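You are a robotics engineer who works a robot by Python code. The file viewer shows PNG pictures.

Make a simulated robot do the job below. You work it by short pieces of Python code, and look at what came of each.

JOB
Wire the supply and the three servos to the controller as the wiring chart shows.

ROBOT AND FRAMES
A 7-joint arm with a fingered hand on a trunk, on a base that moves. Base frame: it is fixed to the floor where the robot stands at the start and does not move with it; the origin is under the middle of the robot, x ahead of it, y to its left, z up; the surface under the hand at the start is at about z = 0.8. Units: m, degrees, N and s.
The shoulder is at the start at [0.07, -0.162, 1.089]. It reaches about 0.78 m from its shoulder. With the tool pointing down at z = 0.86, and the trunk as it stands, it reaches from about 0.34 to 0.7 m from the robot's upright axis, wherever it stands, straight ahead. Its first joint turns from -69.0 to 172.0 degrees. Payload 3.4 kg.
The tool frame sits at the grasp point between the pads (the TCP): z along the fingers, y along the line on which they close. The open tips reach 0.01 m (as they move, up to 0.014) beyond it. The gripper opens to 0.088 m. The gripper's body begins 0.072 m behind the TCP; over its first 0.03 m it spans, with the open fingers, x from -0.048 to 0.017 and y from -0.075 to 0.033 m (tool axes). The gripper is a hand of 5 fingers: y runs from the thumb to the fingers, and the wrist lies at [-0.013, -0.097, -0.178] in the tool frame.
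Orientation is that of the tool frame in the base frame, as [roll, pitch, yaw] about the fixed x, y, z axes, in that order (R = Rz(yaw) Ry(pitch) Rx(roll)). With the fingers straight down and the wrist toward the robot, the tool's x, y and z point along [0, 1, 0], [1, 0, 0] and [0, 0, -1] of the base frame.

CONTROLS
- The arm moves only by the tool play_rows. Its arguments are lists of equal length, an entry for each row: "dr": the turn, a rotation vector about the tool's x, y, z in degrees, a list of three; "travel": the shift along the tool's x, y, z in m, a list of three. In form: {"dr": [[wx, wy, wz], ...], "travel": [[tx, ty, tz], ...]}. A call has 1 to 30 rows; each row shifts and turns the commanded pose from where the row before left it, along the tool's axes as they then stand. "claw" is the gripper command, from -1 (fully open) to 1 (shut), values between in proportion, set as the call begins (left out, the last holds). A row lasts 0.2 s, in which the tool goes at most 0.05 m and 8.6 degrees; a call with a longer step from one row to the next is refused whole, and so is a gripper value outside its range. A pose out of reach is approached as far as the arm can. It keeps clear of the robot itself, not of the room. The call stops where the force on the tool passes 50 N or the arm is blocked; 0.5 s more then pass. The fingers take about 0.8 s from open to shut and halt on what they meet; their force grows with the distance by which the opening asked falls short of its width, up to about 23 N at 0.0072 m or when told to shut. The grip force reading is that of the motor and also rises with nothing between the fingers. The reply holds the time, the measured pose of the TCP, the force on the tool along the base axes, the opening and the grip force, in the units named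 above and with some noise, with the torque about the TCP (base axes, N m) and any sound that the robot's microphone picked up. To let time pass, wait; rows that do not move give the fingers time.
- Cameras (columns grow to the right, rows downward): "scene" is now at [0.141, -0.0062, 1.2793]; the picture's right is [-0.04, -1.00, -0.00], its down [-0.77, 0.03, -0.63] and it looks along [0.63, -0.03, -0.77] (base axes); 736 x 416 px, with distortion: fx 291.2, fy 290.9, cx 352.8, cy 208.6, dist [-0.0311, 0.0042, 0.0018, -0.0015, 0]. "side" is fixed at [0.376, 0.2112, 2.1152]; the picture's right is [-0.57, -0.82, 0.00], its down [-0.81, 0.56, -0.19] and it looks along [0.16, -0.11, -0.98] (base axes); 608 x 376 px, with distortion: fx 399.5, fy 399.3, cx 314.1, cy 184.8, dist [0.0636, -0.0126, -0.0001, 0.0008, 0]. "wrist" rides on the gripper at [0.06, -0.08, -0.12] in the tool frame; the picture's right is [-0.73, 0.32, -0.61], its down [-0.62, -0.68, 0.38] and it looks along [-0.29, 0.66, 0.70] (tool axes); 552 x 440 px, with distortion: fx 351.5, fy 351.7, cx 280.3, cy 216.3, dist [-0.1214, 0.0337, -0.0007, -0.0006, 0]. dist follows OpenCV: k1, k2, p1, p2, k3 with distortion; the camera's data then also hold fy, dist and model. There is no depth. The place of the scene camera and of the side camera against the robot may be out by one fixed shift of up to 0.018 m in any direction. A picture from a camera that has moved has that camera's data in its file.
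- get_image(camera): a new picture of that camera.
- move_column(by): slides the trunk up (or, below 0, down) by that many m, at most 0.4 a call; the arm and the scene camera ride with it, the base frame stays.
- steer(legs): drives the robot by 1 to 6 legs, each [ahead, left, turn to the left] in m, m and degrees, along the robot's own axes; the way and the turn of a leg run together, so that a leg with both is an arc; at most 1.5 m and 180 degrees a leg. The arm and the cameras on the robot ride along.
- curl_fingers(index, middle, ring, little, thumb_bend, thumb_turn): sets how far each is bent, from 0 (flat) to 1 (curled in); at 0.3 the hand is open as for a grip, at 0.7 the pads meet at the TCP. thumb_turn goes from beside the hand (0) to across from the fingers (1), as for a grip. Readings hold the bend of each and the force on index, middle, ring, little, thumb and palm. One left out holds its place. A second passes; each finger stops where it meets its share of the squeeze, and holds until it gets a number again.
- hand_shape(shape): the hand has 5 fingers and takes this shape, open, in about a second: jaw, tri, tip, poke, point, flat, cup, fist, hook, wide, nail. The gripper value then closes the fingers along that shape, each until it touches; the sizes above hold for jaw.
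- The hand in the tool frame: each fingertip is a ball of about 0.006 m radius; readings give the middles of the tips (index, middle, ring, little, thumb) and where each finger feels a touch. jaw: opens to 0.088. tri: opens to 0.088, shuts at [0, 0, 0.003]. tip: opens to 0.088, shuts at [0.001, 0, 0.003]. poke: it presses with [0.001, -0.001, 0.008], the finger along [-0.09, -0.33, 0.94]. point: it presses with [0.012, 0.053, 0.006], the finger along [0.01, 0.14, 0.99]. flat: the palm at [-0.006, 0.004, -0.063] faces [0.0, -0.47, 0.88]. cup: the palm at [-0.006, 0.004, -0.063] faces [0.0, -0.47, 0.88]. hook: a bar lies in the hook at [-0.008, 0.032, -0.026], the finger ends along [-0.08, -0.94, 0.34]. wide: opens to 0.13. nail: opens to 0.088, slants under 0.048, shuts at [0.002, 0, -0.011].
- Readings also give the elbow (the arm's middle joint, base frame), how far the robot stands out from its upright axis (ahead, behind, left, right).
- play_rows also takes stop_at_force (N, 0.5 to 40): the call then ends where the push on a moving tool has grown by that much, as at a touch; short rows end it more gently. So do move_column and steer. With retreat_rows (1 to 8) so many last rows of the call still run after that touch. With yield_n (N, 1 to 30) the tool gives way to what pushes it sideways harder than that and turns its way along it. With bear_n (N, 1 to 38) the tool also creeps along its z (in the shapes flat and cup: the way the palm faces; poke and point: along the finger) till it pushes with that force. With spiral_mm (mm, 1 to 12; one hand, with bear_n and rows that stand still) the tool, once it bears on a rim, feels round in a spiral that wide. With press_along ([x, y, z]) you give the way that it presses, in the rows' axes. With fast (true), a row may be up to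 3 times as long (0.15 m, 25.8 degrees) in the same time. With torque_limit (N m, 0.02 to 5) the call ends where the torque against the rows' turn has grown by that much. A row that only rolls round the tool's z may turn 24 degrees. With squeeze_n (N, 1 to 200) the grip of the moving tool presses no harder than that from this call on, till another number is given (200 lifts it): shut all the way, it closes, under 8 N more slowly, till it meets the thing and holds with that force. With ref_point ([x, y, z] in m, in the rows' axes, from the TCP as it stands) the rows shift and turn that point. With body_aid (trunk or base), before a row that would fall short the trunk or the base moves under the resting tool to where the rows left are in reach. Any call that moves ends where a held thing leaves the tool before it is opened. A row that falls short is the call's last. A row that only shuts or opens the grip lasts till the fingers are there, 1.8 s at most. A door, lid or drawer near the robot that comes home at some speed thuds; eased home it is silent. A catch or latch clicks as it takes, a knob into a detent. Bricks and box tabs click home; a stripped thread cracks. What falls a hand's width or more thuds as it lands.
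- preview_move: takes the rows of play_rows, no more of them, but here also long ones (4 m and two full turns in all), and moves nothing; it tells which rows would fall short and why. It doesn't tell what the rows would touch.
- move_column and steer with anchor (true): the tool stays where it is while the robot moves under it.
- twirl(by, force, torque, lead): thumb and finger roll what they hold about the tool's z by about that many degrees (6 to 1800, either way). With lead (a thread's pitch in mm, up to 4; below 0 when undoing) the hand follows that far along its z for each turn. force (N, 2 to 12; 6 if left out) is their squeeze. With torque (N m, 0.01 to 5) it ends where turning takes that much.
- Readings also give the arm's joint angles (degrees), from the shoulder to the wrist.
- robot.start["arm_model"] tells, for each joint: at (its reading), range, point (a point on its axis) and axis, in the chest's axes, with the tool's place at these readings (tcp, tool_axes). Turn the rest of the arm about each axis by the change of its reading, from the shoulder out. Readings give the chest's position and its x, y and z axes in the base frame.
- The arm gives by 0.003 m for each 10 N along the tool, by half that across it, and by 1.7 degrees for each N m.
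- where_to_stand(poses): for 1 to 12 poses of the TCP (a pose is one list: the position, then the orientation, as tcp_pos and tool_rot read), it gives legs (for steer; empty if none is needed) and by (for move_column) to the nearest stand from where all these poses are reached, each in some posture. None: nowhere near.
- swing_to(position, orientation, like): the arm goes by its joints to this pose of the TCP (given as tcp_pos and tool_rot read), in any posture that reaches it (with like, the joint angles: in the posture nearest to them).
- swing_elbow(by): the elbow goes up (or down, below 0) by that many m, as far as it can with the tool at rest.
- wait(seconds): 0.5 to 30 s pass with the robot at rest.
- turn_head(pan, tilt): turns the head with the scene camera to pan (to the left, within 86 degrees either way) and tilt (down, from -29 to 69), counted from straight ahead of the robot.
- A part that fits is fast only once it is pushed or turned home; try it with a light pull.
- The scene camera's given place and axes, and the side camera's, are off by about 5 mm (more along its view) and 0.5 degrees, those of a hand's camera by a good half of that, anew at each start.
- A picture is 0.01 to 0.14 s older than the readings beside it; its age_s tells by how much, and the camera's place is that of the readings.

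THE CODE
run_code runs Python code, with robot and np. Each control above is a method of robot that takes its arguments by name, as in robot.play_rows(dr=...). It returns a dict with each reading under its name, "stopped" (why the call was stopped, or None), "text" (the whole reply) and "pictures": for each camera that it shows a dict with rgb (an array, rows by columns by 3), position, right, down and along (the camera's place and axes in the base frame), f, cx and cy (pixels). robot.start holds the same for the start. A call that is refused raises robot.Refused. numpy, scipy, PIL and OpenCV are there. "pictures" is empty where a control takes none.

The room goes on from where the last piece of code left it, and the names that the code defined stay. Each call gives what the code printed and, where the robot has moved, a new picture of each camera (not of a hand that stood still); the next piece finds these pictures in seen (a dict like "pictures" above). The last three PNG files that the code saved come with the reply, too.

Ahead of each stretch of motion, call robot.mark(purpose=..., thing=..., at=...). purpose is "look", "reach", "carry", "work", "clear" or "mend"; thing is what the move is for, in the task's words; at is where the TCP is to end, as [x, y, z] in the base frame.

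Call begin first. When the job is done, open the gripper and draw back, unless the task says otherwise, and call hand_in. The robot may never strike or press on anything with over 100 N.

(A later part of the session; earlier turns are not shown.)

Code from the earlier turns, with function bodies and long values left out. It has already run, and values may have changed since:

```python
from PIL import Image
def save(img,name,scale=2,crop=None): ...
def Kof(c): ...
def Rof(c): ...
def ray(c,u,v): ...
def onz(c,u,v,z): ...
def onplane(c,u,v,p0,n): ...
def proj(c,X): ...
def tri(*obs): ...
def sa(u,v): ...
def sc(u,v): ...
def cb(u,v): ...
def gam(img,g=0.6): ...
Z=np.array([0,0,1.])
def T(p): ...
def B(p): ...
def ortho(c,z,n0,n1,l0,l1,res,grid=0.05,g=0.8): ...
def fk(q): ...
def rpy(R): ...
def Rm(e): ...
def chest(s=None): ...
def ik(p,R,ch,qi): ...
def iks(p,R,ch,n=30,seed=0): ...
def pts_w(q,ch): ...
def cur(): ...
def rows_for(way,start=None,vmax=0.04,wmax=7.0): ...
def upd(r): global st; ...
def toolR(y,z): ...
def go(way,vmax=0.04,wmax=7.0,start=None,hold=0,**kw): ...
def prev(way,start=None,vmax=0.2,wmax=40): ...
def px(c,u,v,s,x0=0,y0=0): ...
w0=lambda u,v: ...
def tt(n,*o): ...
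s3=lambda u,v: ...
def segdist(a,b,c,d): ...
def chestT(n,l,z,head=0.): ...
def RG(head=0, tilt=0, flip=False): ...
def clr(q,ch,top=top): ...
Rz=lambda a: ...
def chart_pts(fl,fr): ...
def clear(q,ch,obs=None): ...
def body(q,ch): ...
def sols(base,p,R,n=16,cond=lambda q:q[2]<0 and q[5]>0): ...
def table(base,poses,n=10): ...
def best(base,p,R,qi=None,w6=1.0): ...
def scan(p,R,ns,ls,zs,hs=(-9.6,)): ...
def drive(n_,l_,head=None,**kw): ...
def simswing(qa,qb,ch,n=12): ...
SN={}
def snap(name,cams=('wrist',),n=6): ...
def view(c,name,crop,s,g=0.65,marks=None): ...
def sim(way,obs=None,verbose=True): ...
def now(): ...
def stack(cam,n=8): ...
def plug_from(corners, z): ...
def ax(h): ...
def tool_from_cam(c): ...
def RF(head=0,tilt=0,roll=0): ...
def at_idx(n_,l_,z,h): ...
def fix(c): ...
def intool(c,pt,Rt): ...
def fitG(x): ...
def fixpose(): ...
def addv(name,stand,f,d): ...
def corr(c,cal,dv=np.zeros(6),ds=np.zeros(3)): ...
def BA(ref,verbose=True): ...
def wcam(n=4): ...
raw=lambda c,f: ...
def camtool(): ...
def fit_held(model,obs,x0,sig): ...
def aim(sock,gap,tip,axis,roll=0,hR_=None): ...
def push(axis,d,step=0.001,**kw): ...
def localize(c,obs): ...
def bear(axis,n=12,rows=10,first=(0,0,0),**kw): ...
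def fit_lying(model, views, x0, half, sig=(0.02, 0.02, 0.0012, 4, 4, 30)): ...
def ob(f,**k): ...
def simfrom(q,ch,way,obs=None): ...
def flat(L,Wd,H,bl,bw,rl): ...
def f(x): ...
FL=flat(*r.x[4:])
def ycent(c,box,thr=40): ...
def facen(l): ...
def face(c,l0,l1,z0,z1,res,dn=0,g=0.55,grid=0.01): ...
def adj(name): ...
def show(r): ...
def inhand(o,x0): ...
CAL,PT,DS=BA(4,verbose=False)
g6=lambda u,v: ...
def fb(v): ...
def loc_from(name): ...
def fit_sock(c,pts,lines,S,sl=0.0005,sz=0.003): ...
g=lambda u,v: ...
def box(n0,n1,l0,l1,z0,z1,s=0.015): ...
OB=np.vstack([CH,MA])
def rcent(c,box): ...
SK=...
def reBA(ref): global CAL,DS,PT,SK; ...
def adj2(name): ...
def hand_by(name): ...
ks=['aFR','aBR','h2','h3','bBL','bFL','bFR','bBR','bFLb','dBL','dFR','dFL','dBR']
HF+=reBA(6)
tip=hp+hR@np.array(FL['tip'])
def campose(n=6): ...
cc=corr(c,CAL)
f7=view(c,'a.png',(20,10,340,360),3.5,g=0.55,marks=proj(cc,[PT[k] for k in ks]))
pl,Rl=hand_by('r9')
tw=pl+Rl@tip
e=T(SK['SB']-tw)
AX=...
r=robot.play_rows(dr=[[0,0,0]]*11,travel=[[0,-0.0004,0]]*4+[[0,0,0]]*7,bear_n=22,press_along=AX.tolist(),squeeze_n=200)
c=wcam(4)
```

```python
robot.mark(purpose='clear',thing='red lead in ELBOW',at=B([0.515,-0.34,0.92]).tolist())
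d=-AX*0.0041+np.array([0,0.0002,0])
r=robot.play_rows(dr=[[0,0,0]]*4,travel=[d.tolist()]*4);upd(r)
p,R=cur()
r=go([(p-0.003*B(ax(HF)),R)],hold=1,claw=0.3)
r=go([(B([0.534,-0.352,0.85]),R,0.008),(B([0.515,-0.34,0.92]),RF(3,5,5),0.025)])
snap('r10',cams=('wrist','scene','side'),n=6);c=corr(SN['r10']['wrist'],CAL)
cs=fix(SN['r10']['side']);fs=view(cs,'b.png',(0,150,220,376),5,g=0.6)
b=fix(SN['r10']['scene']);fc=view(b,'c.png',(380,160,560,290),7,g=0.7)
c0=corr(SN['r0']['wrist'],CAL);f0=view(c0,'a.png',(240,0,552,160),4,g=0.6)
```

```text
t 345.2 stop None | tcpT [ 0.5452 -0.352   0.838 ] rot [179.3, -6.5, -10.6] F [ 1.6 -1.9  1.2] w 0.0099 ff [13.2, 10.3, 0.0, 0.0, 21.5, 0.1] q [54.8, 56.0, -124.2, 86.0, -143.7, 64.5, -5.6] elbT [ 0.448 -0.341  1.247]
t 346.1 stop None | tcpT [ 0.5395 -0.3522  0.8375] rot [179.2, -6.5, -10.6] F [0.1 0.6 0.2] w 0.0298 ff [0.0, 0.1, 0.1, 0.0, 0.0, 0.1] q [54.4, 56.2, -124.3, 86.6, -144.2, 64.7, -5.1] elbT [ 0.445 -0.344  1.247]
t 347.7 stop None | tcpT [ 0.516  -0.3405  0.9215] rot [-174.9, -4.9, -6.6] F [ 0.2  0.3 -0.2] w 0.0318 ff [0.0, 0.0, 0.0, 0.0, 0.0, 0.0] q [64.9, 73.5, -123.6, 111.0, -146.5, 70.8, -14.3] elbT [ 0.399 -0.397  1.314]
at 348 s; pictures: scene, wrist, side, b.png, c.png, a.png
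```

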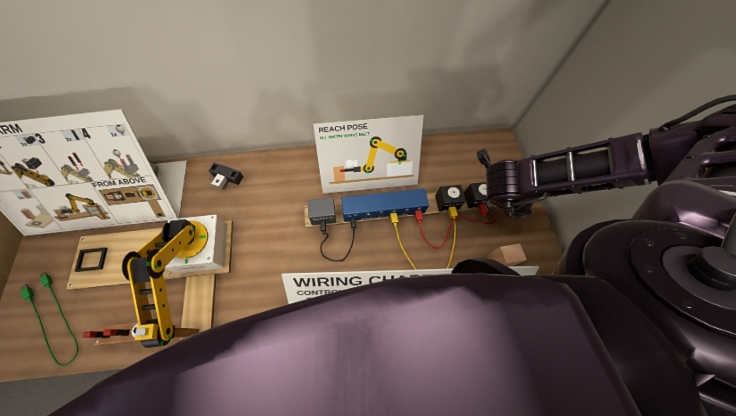

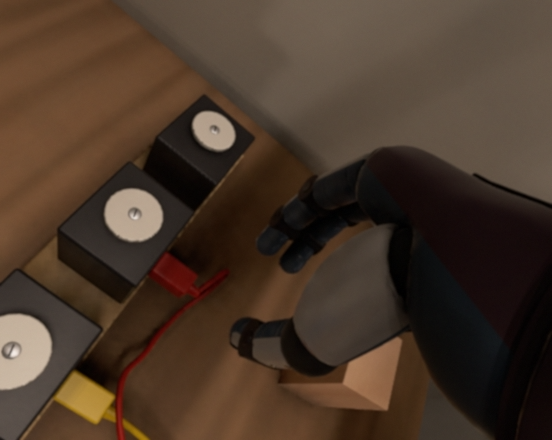

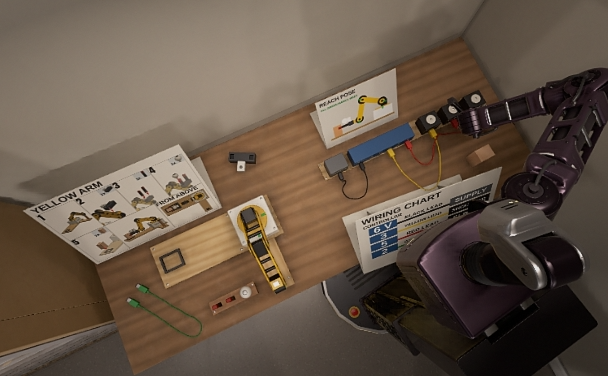

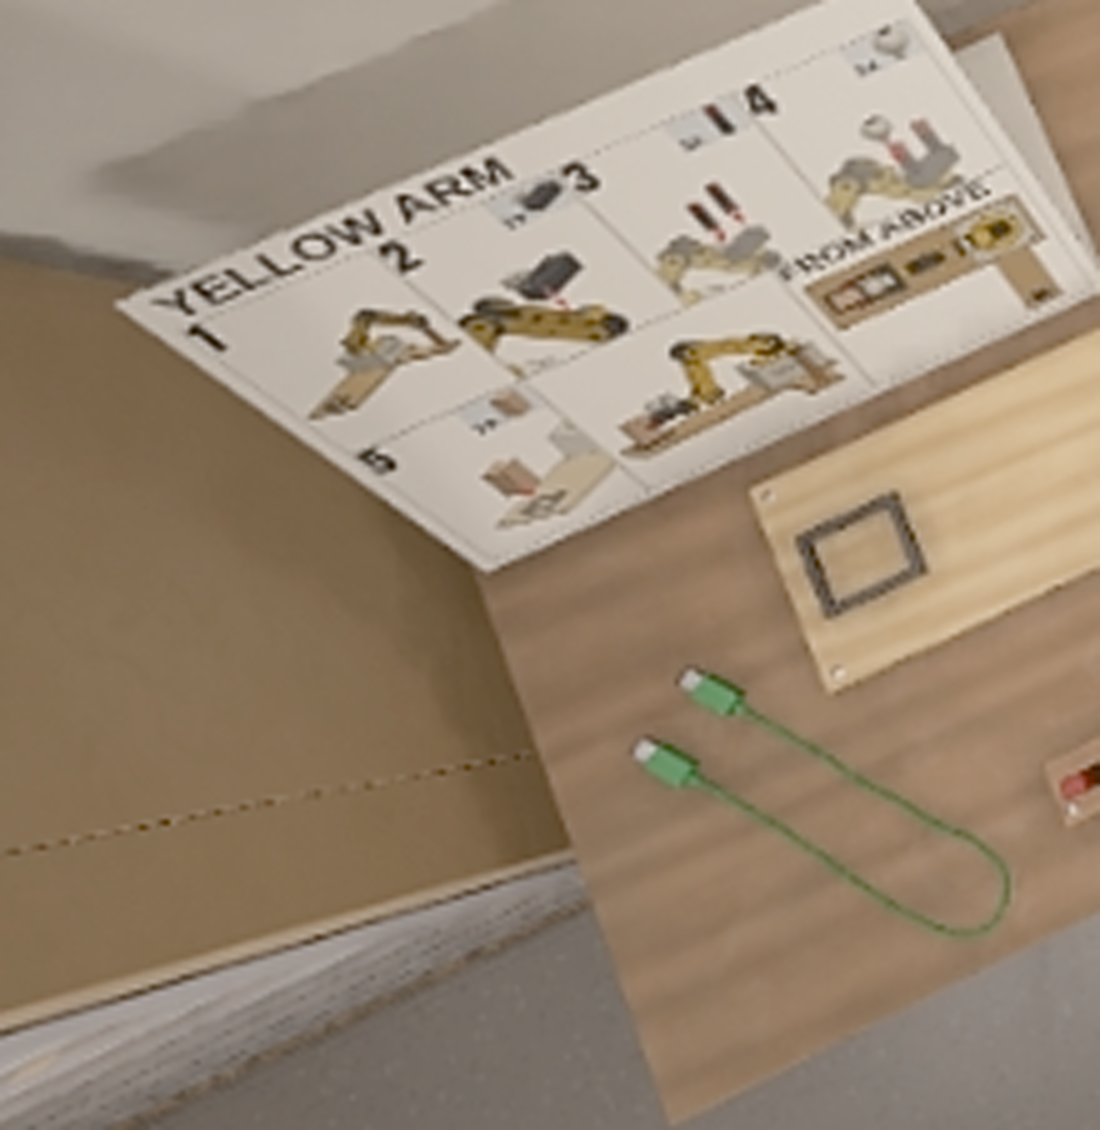

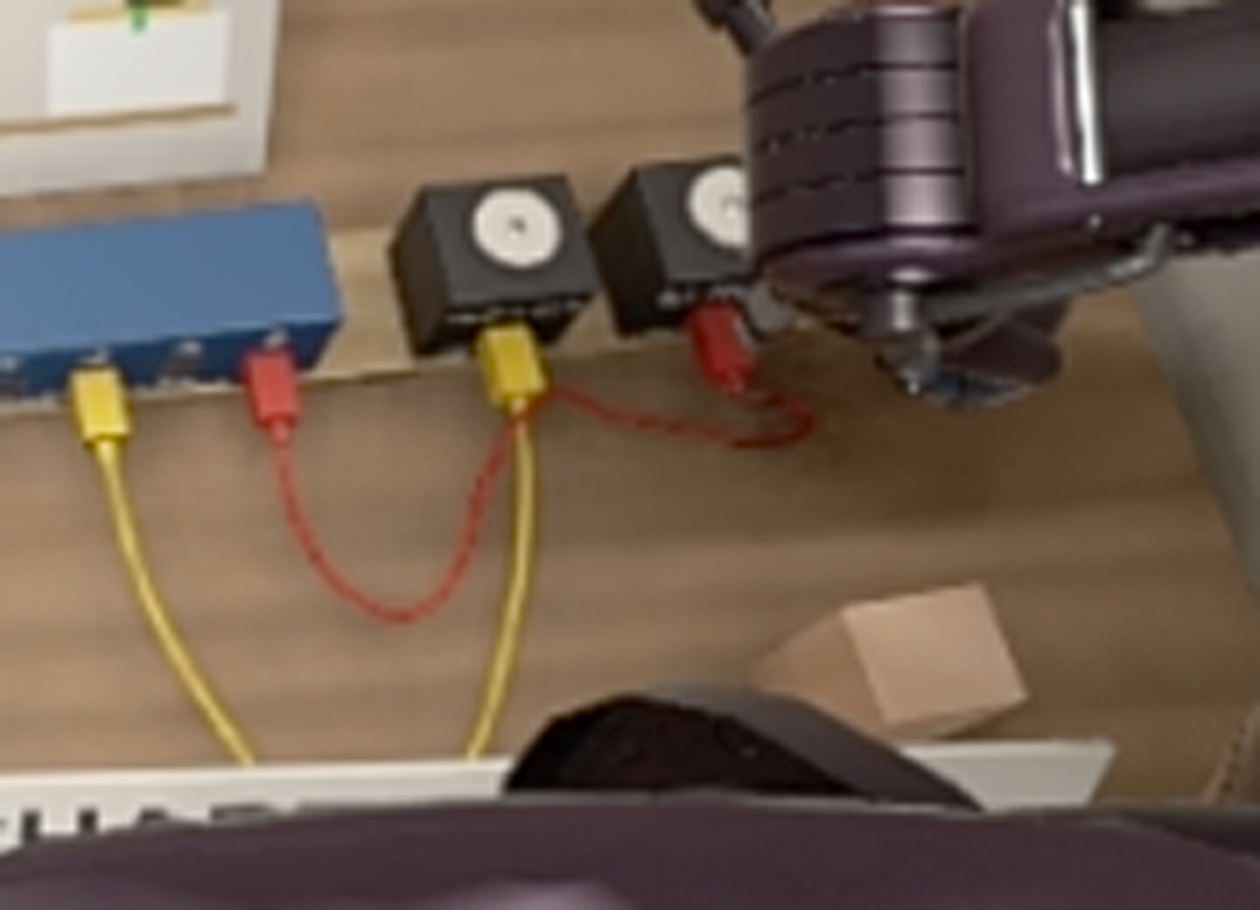

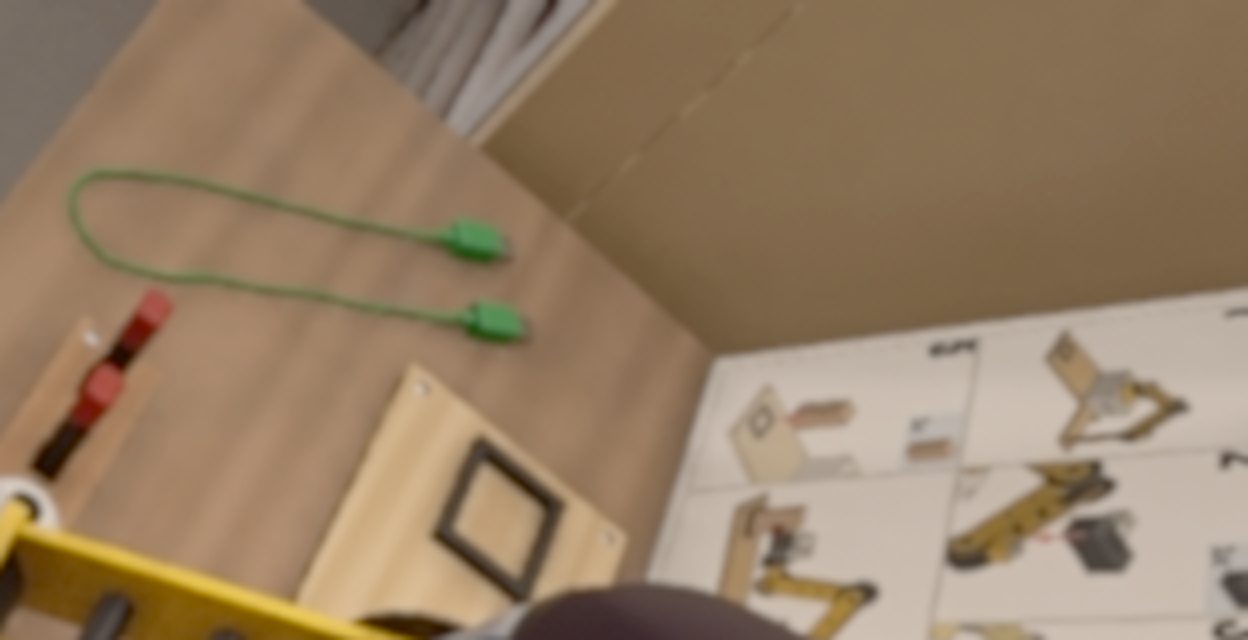

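```python
def vplane(c,a,b):
    o,d1=ray(c,*a);_,d2=ray(c,*b);d=(d1+d2);d[2]=0;return T(o)[:2],T(d/np.linalg.norm(d))[:2],T(d1)[:2]/np.linalg.norm(d1[:2]),T(d2)[:2]/np.linalg.norm(d2[:2])
A=vplane(cs,fs(570,862)[1:],fs(0,1034)[1:]);Bq=vplane(c0,f0(478,143)[1:],f0(612,0)[1:]);print(A,Bq)
for l_ in (0.9,0.95,1.0,1.05): print(l_,[round(float(o[0]+d[0]*(l_-o[1])/d[1]),3) for o,d,_,_ in (A,Bq)])
tt('easel top left',fs(118,305),(b,)+(0,0)) if False else None
SHF=box(0.42,0.83,0.91,0.91,0.8,1.8,0.02)
ez=np.array([[0.61+0.16*t,l_,0.8+0.27*t] for t in np.linspace(0,1,16) for l_ in np.arange(0.47,0.9,0.02)]);OB3=np.vstack([OB,SHF,B(ez)])
pg_=[0.476,0.787,0.812]
for ro in (0,4):
 for n_,l_ in ((0.06,0.62),(0.05,0.72),(0.03,0.82),(0.03,0.92),(0.05,1.05)):
    q,ch,e=best((n_,l_,1.37,0.2),pg_,RF(35,5,ro))
    print(ro,(n_,l_),'ERR' if e>1 else '',q.round(0),T(pts_w(q,ch)[3]).round(2),clear(q,ch,OB3),T(B(pg_)+RF(35,5,ro)@np.array([-0.013,-0.097,-0.178])).round(3),T(B(pg_)+RF(35,5,ro)@np.array([0.06,-0.08,-0.12])).round(3))
```

```text
(array([0.3193, 0.2712]), array([0.1616, 0.9869]), array([0.1622, 0.9868]), array([0.1612, 0.9869])) (array([0.3147, 0.2049]), array([0.1601, 0.9871]), array([0.1604, 0.9871]), array([0.1599, 0.9871]))
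0.9 [0.422, 0.427]
0.95 [0.43, 0.436]
1.0 [0.439, 0.444]
1.05 [0.447, 0.452]
0 (0.06, 0.62) ERR [  39.  -23.  -92.   23. -164.   76.  -41.] [0.3  0.65 1.16] ('cam', 0.018, 'wall', 0.974) [0.397 0.85  0.988] [0.471 0.881 0.937]
0 (0.05, 0.72)  [  60.  -13. -147.   54. -114.   67.  -15.] [0.37 0.7  1.2 ] ('cam', 0.006, 'wall', 1.074) [0.397 0.85  0.988] [0.471 0.881 0.937]
0 (0.03, 0.82)  [  65.    2. -147.   70. -126.   64.   -9.] [0.39 0.72 1.22] ('cam', 0.006, 'wall', 1.174) [0.397 0.85  0.988] [0.471 0.881 0.937]
0 (0.03, 0.92)  [  66.   18. -147.   80. -139.   62.   -6.] [0.4  0.74 1.23] ('cam', 0.006, 'wall', 1.241) [0.397 0.85  0.988] [0.471 0.881 0.937]
0 (0.05, 1.05)  [  64.   37. -147.   85. -157.   57.   -5.] [0.39 0.77 1.24] ('cam', 0.006, 'wall', 1.269) [0.397 0.85  0.988] [0.471 0.881 0.937]
4 (0.06, 0.62) ERR [  39.  -23.  -90.   22. -162.   73.  -43.] [0.3  0.65 1.16] ('cam', 0.02, 'wall', 0.974) [0.404 0.839 0.994] [0.475 0.874 0.942]
4 (0.05, 0.72)  [  63.  -11. -147.   57. -114.   63.  -14.] [0.38 0.69 1.21] ('cam', 0.012, 'wall', 1.074) [0.404 0.839 0.994] [0.475 0.874 0.942]
4 (0.03, 0.82)  [  67.    4. -147.   72. -126.   60.   -9.] [0.4  0.71 1.23] ('cam', 0.012, 'wall', 1.174) [0.404 0.839 0.994] [0.475 0.874 0.942]
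4 (0.03, 0.92)  [  67.   20. -147.   81. -139.   58.   -7.] [0.4  0.73 1.23] ('cam', 0.012, 'wall', 1.232) [0.404 0.839 0.994] [0.475 0.874 0.942]
4 (0.05, 1.05)  [  65.   39. -147.   85. -156.   52.   -7.] [0.39 0.76 1.24] ('cam', 0.012, 'wall', 1.261) [0.404 0.839 0.994] [0.475 0.874 0.942]
at 348 s; pictures: none, as the robot has not moved
```

```python
A=vplane(cs,fs(5,255)[1:],fs(150,277)[1:]);print(A)
for n_ in (0.80,0.82,0.84): print(n_,A[0][1]+A[1][1]*(n_-A[0][0])/A[1][0])
way=[(B([0.52,-0.30,1.02]),RF(20,10,12)),(B([0.57,-0.15,1.13]),RF(35,12,12)),(B([0.59,-0.05,1.13]),RF(35,12,12))]
q=sim(way,OB3);r=prev(way)
chG=chestT(0.03,0.84,1.37,0.2)
print('after drive',T(way[-1][0])+[0.03-0.163,0.84-0.019,0])
q=simfrom(q,chG,[(B([0.46,0.77,1.13]),RF(35,12,12)),(B([0.47,0.78,0.95]),RF(35,7,8)),(B([0.476,0.787,0.85]),RF(35,5,3)),(B([0.476,0.787,0.812]),RF(35,5,3))],OB3);qp=q
print('lift');q=simfrom(qp,chG,[(B([0.475,0.785,0.86]),RF(35,5,5)),(B([0.47,0.77,1.0]),RF(37,10,10)),(B([0.48,0.77,1.25]),RF(45,22,0)),(B([0.53,0.72,1.42]),RF(50,35,-15)),(B([0.60,0.6,1.45]),RF(55,32,-20)),(B([0.61,0.35,1.45]),RF(55,30,-20))],OB3)
```

```text
(array([0.3193, 0.2712]), array([0.5963, 0.8028]), array([0.5947, 0.8039]), array([0.598 , 0.8015]))
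0.8 0.9183213710639233
0.82 0.9452454225466878
0.84 0.9721694740294524
  sim [ 0.52 -0.3   1.02] [  74.   91. -117.  132. -148.   70.  -37.] [ 0.32 -0.43  1.36] ('hand', 0.116, 'wall', 0.066)
  sim [ 0.57 -0.15  1.13] [ 117.   63. -137.  142. -126.   81.  -29.] [ 0.45 -0.37  1.43] ('hand', 0.2, 'wall', 0.132)
  sim [ 0.59 -0.05  1.13] [ 110.   38. -128.  134. -116.   81.  -14.] [ 0.53 -0.26  1.45] ('hand', 0.21, 'wall', 0.239)
  worst ('hand', 0.103) wall 0.066
every row is in reach
fingertips at the last pose, as now bent (base frame): [[0.591, -0.163, 1.123], [0.578, -0.169, 1.12], [0.55, -0.165, 1.17], [0.541, -0.169, 1.174], [0.564, -0.129, 1.132]]
after drive [0.457 0.771 1.13 ]
   [0.46 0.77 1.13] [ 111.   40. -128.  134. -116.   81.  -16.] [0.39 0.56 1.44] ('cam', 0.054) wall 1.058 
   [0.47 0.78 0.95] [  84.   25. -135.  109. -131.   74.  -10.] [0.43 0.63 1.32] ('cam', 0.03) wall 1.07 
   [0.476 0.787 0.85 ] [  69.   14. -137.   84. -134.   70.  -11.] [0.41 0.69 1.24] ('cam', 0.01) wall 1.15 
   [0.476 0.787 0.812] [  63.   11. -137.   74. -134.   66.  -13.] [0.39 0.7  1.21] ('cam', 0.01) wall 1.194 
lift
   [0.475 0.785 0.86 ] [  71.   16. -137.   88. -133.   69.  -12.] [0.41 0.67 1.25] ('cam', 0.017) wall 1.174 
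   [0.47 0.77 1.  ] [  92.   32. -135.  119. -133.   75.  -11.] [0.42 0.6  1.36] ('cam', 0.025) wall 1.098 
   [0.48 0.77 1.25] [ 135.   39. -131.  141. -112.   81.  -19.] [0.35 0.55 1.54] ('cam', 0.048) wall 1.053 
   [0.53 0.72 1.42] [ 159.   48. -133.  131. -110.   81.  -39.] [0.26 0.5  1.57] ('cam', 0.06) wall 1.0 
   [0.6  0.6  1.45] [ 163.   63. -141.  113. -116.   70.  -71.] [0.24 0.44 1.52] ('cam', 0.128) wall 0.944 
   [0.61 0.35 1.45] [ 168.   80. -141.   75. -104.   59. -128.] [0.21 0.4  1.43] ('cam', 0.245) wall 0.841
at 348 s; pictures: scene, wrist, side
```

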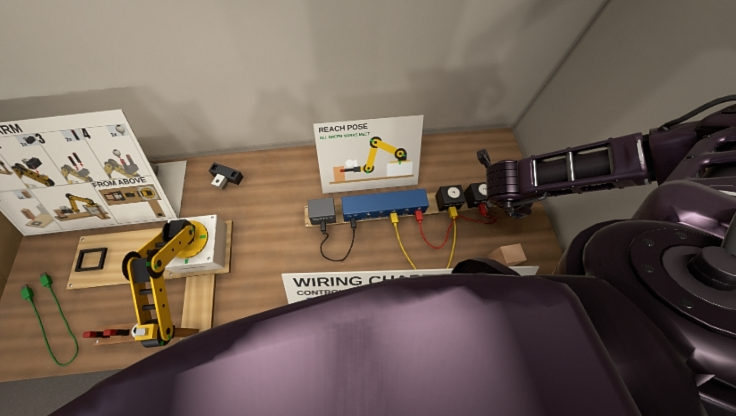

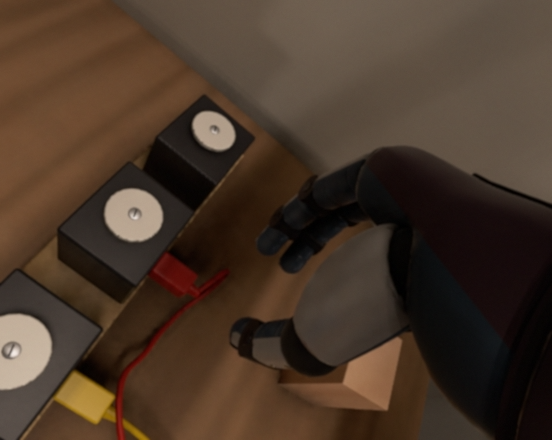

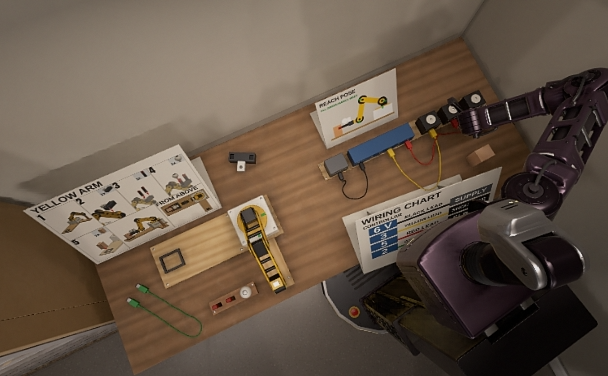

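```python
way=[(B([0.53,-0.29,1.02]),RF(20,18,5)),(B([0.58,-0.17,1.10]),RF(33,26,-3)),(B([0.595,-0.08,1.13]),RF(35,28,-5))]
q=sim(way,OB3);r=prev(way)
if 'every row' in r['text']:
    robot.mark(purpose='reach',thing='green lead',at=B([0.476,0.787,0.812]).tolist())
    r=go(way,vmax=0.04);now()
    r=drive(0.03,0.84,head=0.0)
    snap('g0',cams=('wrist','scene','side'),n=4);c=corr(SN['g0']['wrist'],CAL)
    fg0=view(c,'a.png',(0,0,552,440),2.2,g=0.6,marks=proj(c,B([[0.478,0.789,0.812],[0.452,0.829,0.812]])))
    b=fix(SN['g0']['scene']);fc=view(b,'c.png',(100,0,500,320),3,g=0.7)
```

```text
sim [ 0.53 -0.29  1.02] [  71.   87. -121.  135. -164.   77.  -22.] [ 0.34 -0.43  1.35] ('hand', 0.103, 'wall', 0.072)
  unreachable [ 0.55  -0.242  1.052] 0.84
  unreachable [ 0.56  -0.218  1.068] 1.65
  unreachable [ 0.57  -0.194  1.084] 2.37
  unreachable [ 0.58 -0.17  1.1 ] 2.94
  sim [ 0.58 -0.17  1.1 ] [ 109.   66. -147.  143. -156.   81.  -13.] [ 0.44 -0.38  1.4 ] ('hand', 0.173, 'wall', 0.12)
  unreachable [ 0.585 -0.14   1.11 ] 3.43
  unreachable [ 0.59 -0.11  1.12] 3.26
  unreachable [ 0.595 -0.08   1.13 ] 2.42
  sim [ 0.595 -0.08   1.13 ] [ 119.   24. -147.  140. -128.   81.   16.] [ 0.54 -0.2   1.49] ('hand', 0.199, 'wall', 0.304)
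  worst ('hand', 0.097) wall 0.072
would fall short: row 2, 3 (row 2: joint 3, 5, 6 at its end (1 is at the shoulder); short by 0.121 m and 12.0 degrees; the last pose is in reach with the trunk moved by -0.2 m; with body_aid the robot looks for a place from which the rows are in reach)
fingertips at the last pose, as now bent (base frame): [[0.59, -0.195, 1.131], [0.578, -0.201, 1.124], [0.535, -0.187, 1.159], [0.524, -0.19, 1.16], [0.566, -0.159, 1.125]]
at 348 s; pictures: scene, wrist, side
```

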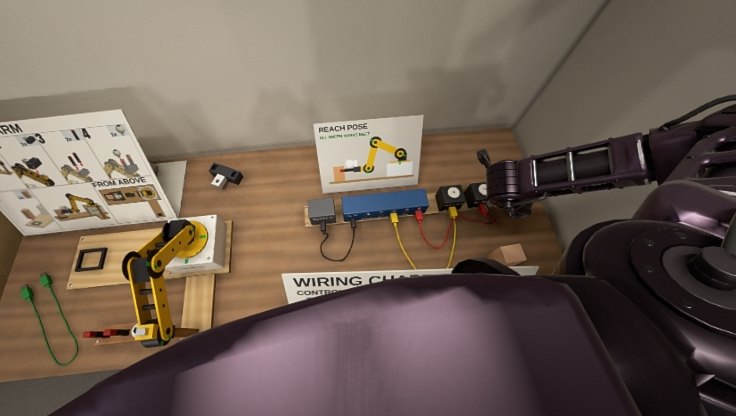

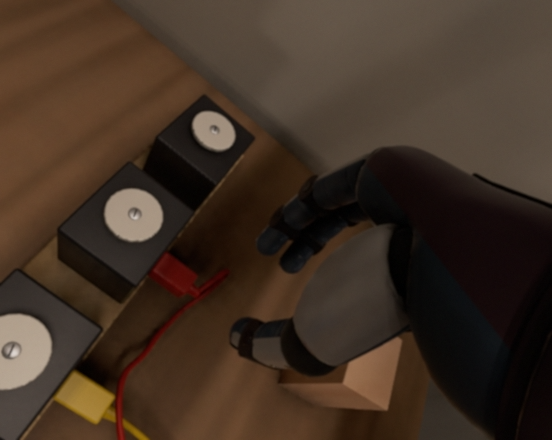

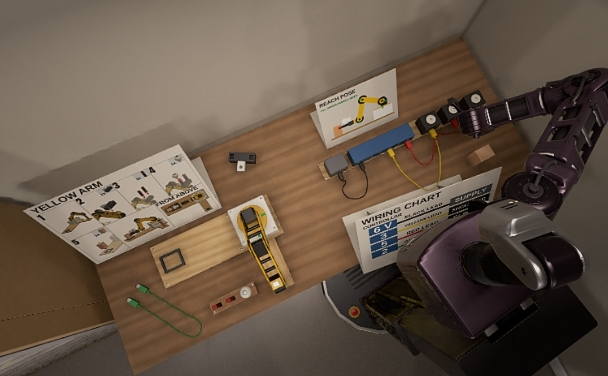

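```python
im=ortho(cs,0.0,-0.45,0.6,0.2,1.5,0.0014,grid=0.1);Image.fromarray(im).save('a.png')
for u,v in [(0,376),(100,376),(200,376),(0,330)]: print(T(onz(cs,u,v,0)))
way=[(B([0.54,-0.31,1.02]),RF(20,8,12)),(B([0.60,-0.22,1.09]),RF(33,8,14)),(B([0.625,-0.145,1.12]),RF(35,8,14))]
q=sim(way,OB3);r=prev(way)
chG=chestT(0.0,0.92,1.37,0.0)
print('after drive',T(way[-1][0])+[0.0-0.163,0.92-0.019,0])
q=simfrom(q,chG,[(B([0.462,0.756,1.12]),RF(35,8,14)),(B([0.47,0.78,0.95]),RF(35,6,8)),(B([0.476,0.787,0.85]),RF(35,5,3)),(B([0.476,0.787,0.812]),RF(35,5,3))],OB3);qp=q
print('lift');q=simfrom(qp,chG,[(B([0.475,0.785,0.86]),RF(35,5,5)),(B([0.475,0.77,1.0]),RF(37,6,10)),(B([0.49,0.76,1.25]),RF(48,15,0)),(B([0.54,0.71,1.41]),RF(55,30,-20)),(B([0.60,0.58,1.45]),RF(55,32,-25)),(B([0.61,0.44,1.45]),RF(55,32,-25))],OB3)
```

```text
[0.4868 1.8424 0.    ]
[0.2808 1.4269 0.    ]
[0.0719 0.9983 0.    ]
[0.6887 1.7873 0.    ]
  sim [ 0.54 -0.31  1.02] [  77.   89. -116.  127. -143.   70.  -43.] [ 0.33 -0.43  1.35] ('hand', 0.139, 'wall', 0.069)
  sim [ 0.6  -0.22  1.09] [  87.   77. -108.  128. -128.   80.  -54.] [ 0.4  -0.41  1.36] ('hand', 0.217, 'wall', 0.093)
  sim [ 0.625 -0.145  1.12 ] [ 104.   60. -121.  126. -118.   81.  -43.] [ 0.47 -0.36  1.4 ] ('hand', 0.248, 'wall', 0.145)
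  worst ('hand', 0.111) wall 0.069
every row is in reach
fingertips at the last pose, as now bent (base frame): [[0.609, -0.262, 1.112], [0.595, -0.269, 1.11], [0.571, -0.264, 1.162], [0.563, -0.269, 1.167], [0.583, -0.229, 1.122]]
after drive [0.462 0.756 1.12 ]
   [0.462 0.756 1.12 ] [ 104.   61. -121.  126. -118.   81.  -44.] [0.3  0.55 1.4 ] ('cam', 0.066) wall 1.046 
   [0.47 0.78 0.95] [  79.   42. -126.  106. -138.   73.  -27.] [0.36 0.62 1.31] ('cam', 0.029) wall 1.059 
   [0.476 0.787 0.85 ] [  65.   30. -127.   84. -144.   68.  -23.] [0.36 0.68 1.24] ('cam', 0.01) wall 1.143 
   [0.476 0.787 0.812] [  59.   26. -127.   74. -144.   63.  -24.] [0.35 0.7  1.21] ('cam', 0.01) wall 1.202 
lift
   [0.475 0.785 0.86 ] [  66.   32. -127.   87. -143.   67.  -25.] [0.36 0.67 1.25] ('cam', 0.017) wall 1.172 
   [0.475 0.77  1.   ] [  87.   49. -126.  113. -133.   73.  -35.] [0.35 0.6  1.34] ('cam', 0.023) wall 1.097 
   [0.49 0.76 1.25] [ 135.   59. -133.  132. -115.   81.  -52.] [0.28 0.55 1.48] ('cam', 0.043) wall 1.049 
   [0.54 0.71 1.41] [ 155.   65. -133.  125. -122.   80.  -63.] [0.22 0.52 1.5 ] ('cam', 0.062) wall 1.019 
   [0.6  0.58 1.45] [ 156.   74. -134.  102. -124.   66.  -88.] [0.2  0.5  1.46] ('cam', 0.132) wall 0.998 
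   [0.61 0.44 1.45] [ 157.   79. -134.   76. -111.   52. -119.] [0.19 0.49 1.44] ('cam', 0.26) wall 0.933
at 348 s; pictures: scene, wrist, side, a.png
```

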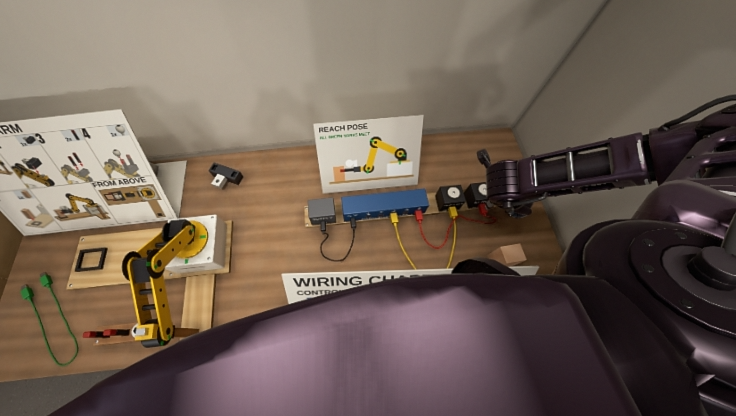

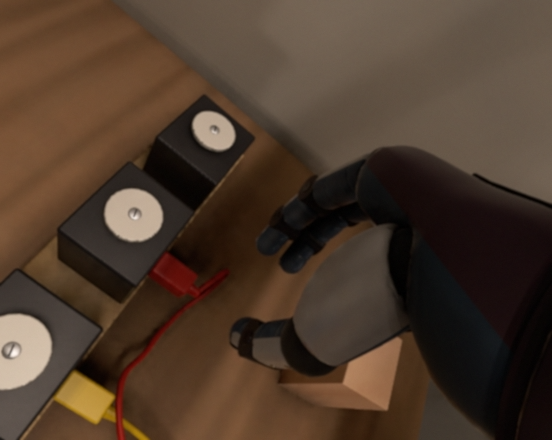

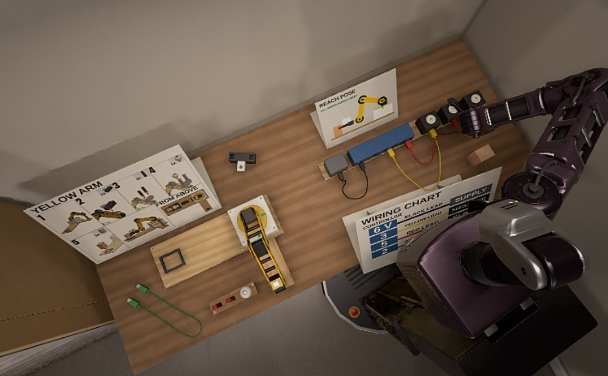

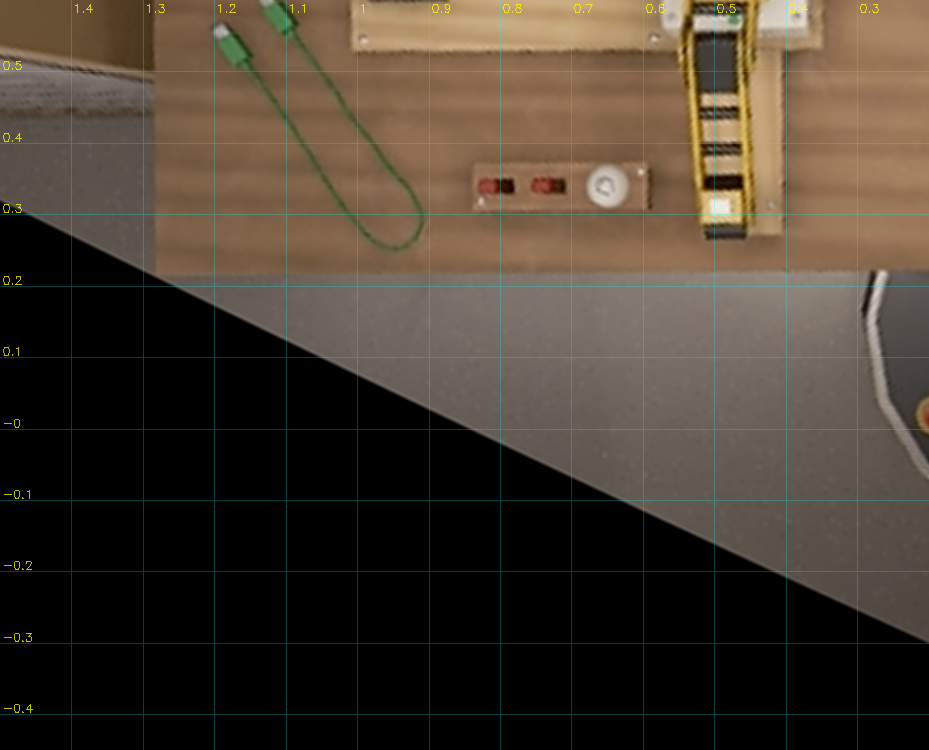

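```python
def ortho2(c,*a,**k):
    im=ortho(c,*a,**k);z,n0,n1,l0,l1,res=a[:6];ns=np.arange(n1,n0,-res);ls=np.arange(l1,l0,-res);LL,NN=np.meshgrid(ls,ns);X=B(np.stack([NN,LL,np.full_like(NN,z)],-1).reshape(-1,3))
    d=X-c['position'];ok=(d@c['along'])/np.linalg.norm(d,axis=1)>0.62;im[~ok.reshape(NN.shape)]=0;return im
Image.fromarray(np.hstack([ortho2(corr(SN[k]['wrist'],CAL),0.0,-0.5,0.5,0.3,1.6,0.002,grid=0.1) for k in ('r0','r1')])).save('a.png')
```

```text
at 348 s; pictures: a.png
```

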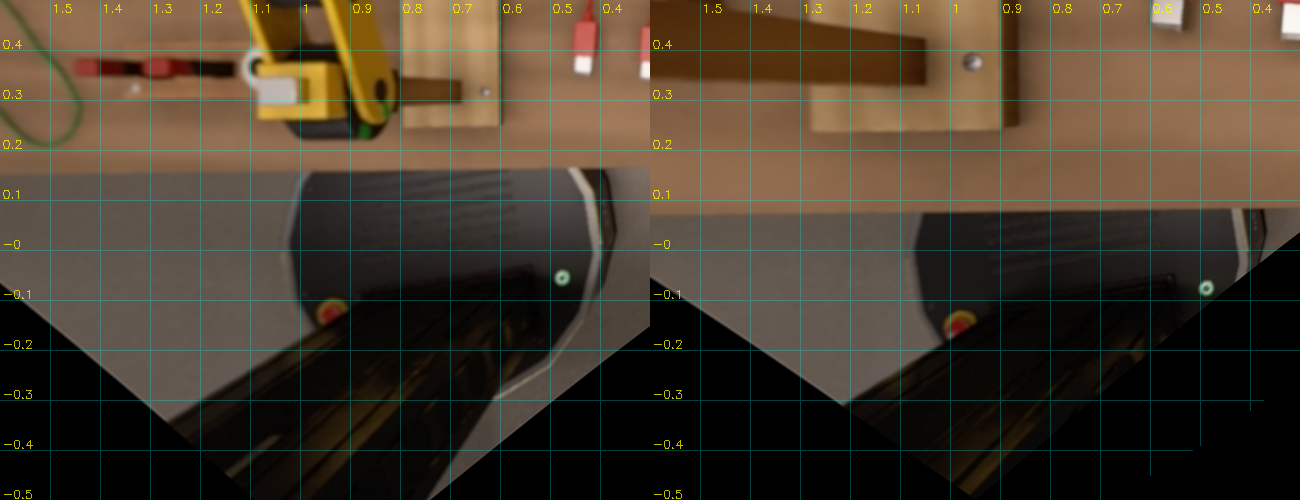

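```python
robot.mark(purpose='reach',thing='green lead',at=B([0.476,0.787,0.812]).tolist())
way[-1]=(B([0.625,-0.155,1.125]),RF(35,8,14))
r=go(way,vmax=0.04);now()
r=drive(0.0,0.92,head=0.0)
snap('g0',cams=('wrist','scene','side'),n=4);c=corr(SN['g0']['wrist'],CAL)
fg0=view(c,'a.png',(0,0,552,440),2.2,g=0.6,marks=proj(c,B([[0.478,0.789,0.812],[0.452,0.829,0.812]])))
b=fix(SN['g0']['scene']);fc=view(b,'c.png',(150,0,550,320),3,g=0.7)
```

```text
t 350.3 stop None | tcpT [ 0.6277 -0.1549  1.1217] rot [-165.8, -7.8, 25.1] F [ 0.  -0.6  0. ] w 0.0318 ff [0.0, 0.1, 0.1, 0.0, 0.1, 0.1] q [94.3, 63.2, -113.6, 124.9, -122.8, 82.1, -45.8] elbT [ 0.467 -0.359  1.397]
  now ('hand', 0.251, 'wall', 0.136)
t 354.9 stop None | tcpT [0.4597 0.751  1.1212] rot [-165.8, -7.8, 26.1] F [-0.4  0.1  0. ] w 0.0318 ff [0.0, 0.0, 0.0, 0.1, 0.0, 0.0] q [94.2, 63.5, -113.6, 124.8, -122.9, 81.9, -46.1] elbT [0.301 0.539 1.398]
base [-0.0098  0.917   0.    ] 1.2
at 355 s; pictures: scene, wrist, side, a.png, c.png
```

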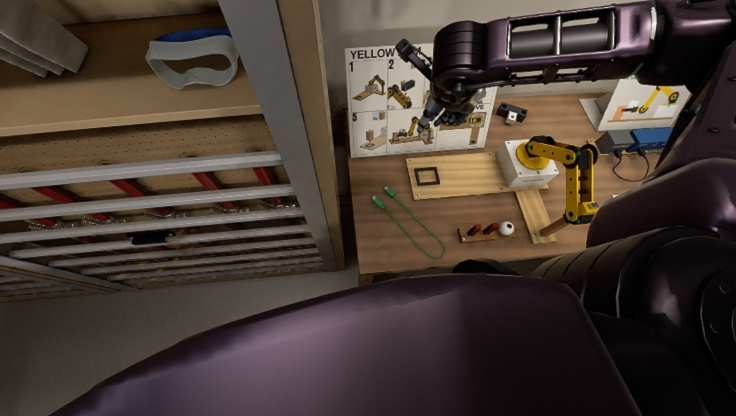

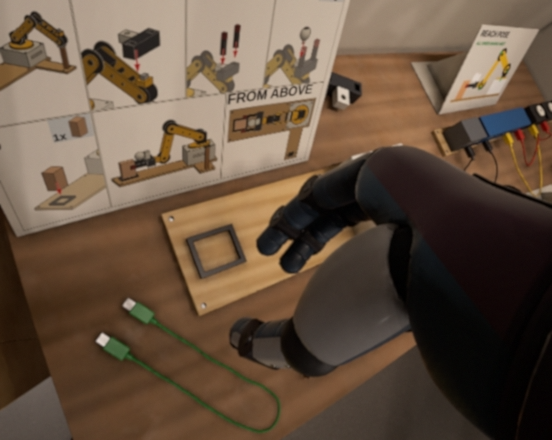

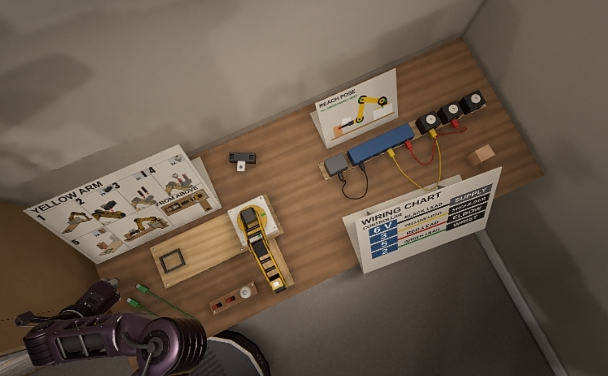

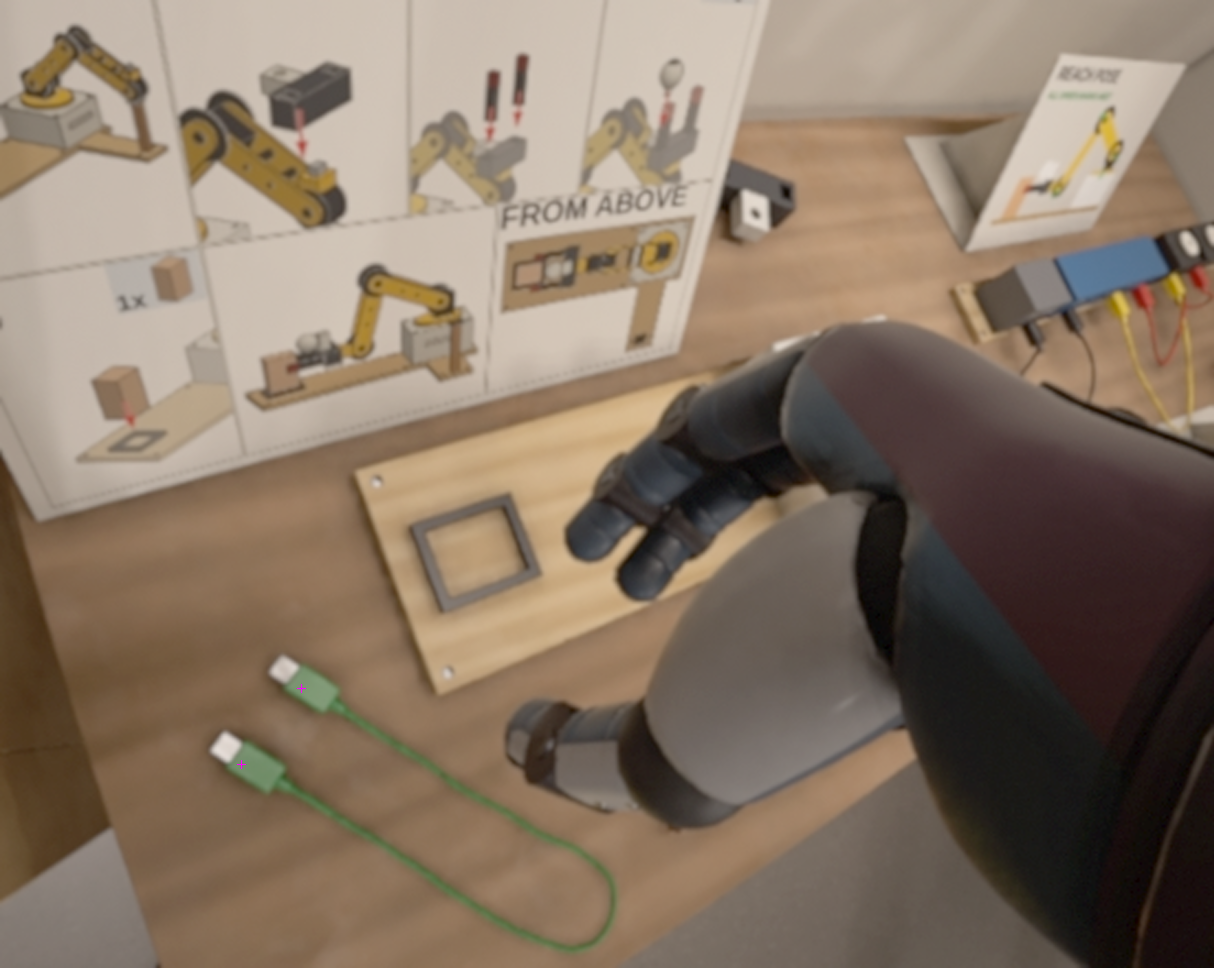

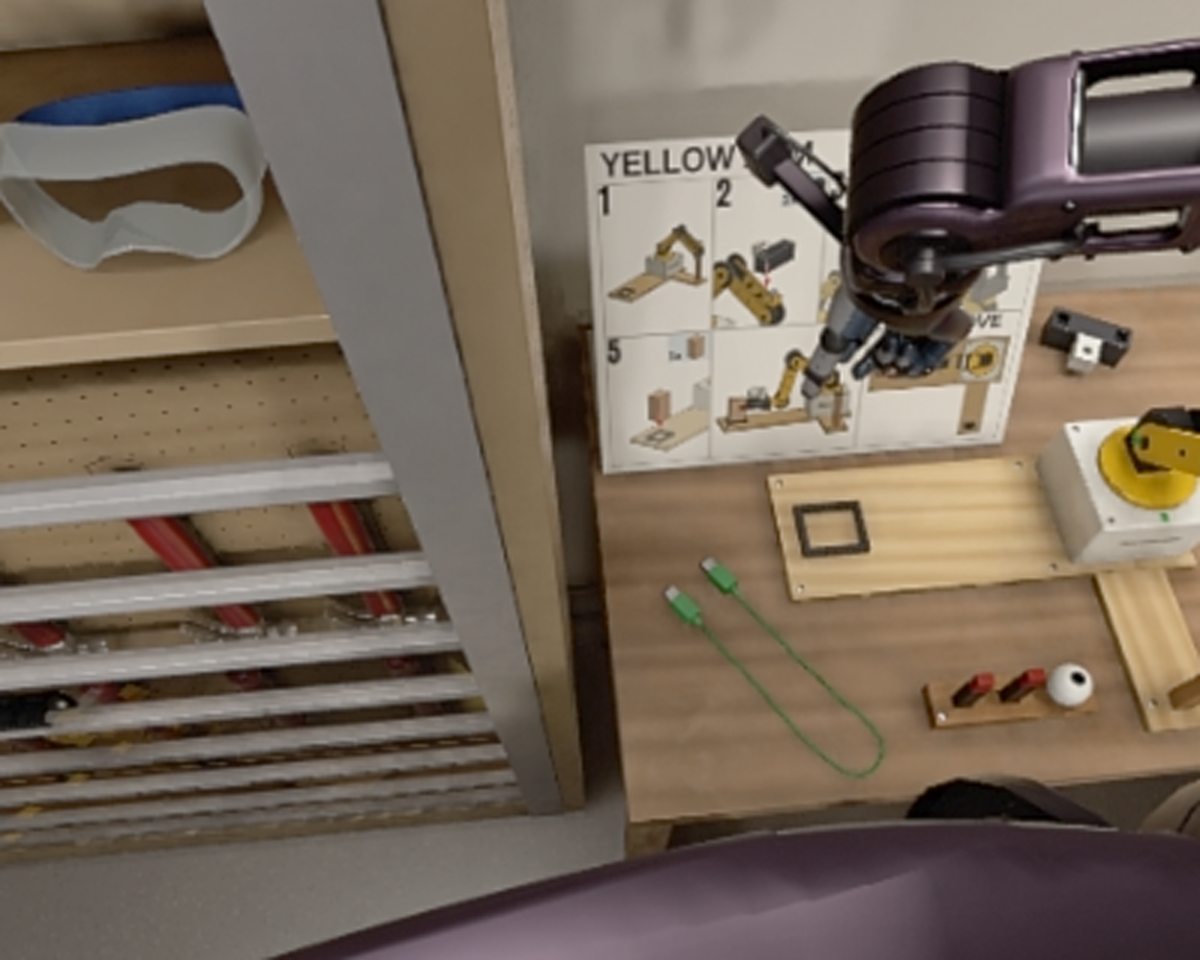

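```python
A=vplane(b,fc(583,805)[1:],fc(506,3)[1:]);print(A,'shelf l',A[0][1]+A[1][1]*(0.435-A[0][0])/A[1][0])
x=fit_lying(FL,[ob(fg0,FRT=(302,665),RRT=(341,692),RLT=(325,714),FLT=(284,688),tip=(274,663))],(0.478,0.785,36),0.0056)
Rp=RF(x[5],5,2);pc=B([x[0],x[1],0.8073])
way=[(pc+Z*0.14+B([-0.008,-0.008,0]),RF(x[5],6,8)),(pc+Z*0.045-Rp[:,0]*0.003,Rp,0.025)]
q=sim(way+[(pc+Z*0.004,Rp)],OB3);r=prev(way)
if 'every row' in r['text']:
    r=go(way,vmax=0.04)
    snap('g1',n=6);c=corr(SN['g1']['wrist'],CAL)
    f6=view(c,'a.png',(100,200,320,420),5,g=0.6,marks=proj(c,np.array(list(FL.values()))@RF(x[5]).T+pc))
```

```text
(array([0.0952, 0.9197]), array([0.9992, 0.0407]), array([0.998 , 0.0628]), array([0.9994, 0.0352])) shelf l 0.9335649985966273
lying [ 0.4745  0.7833  0.8071 -0.05   -0.1184 34.811 ] res [ 0.2 -0.4  0.3 -0.4 -0.4  0.6  0.2  0.1 -0.3  0.1]
  sim [0.467 0.775 0.947] [  70.   44. -120.  101. -142.   73.  -30.] [0.34 0.62 1.3 ] ('cam', 0.033, 'wall', 1.122)
  sim [0.472 0.782 0.852] [  58.   30. -121.   77. -147.   68.  -26.] [0.34 0.68 1.24] ('cam', 0.014, 'wall', 1.185)
  sim [0.475 0.783 0.811] [  52.   24. -121.   64. -147.   61.  -28.] [0.33 0.71 1.21] ('cam', 0.013, 'wall', 1.211)
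  worst ('cam', 0.013) wall 1.054
every row is in reach
fingertips at the last pose, as now bent (base frame): [[0.611, 0.674, 0.85], [0.598, 0.668, 0.848], [0.571, 0.684, 0.897], [0.563, 0.68, 0.902], [0.586, 0.71, 0.851]]
t 357.2 stop None | tcpT [0.4709 0.7797 0.8513] rot [-178.0, -4.9, 25.3] F [-0.3  0.6 -0.5] w 0.0318 ff [0.0, 0.1, 0.0, 0.0, 0.1, 0.1] q [59.2, 28.8, -124.0, 77.6, -146.1, 67.1, -24.3] elbT [0.344 0.688 1.239]
at 357 s; pictures: scene, wrist, side, a.png
```

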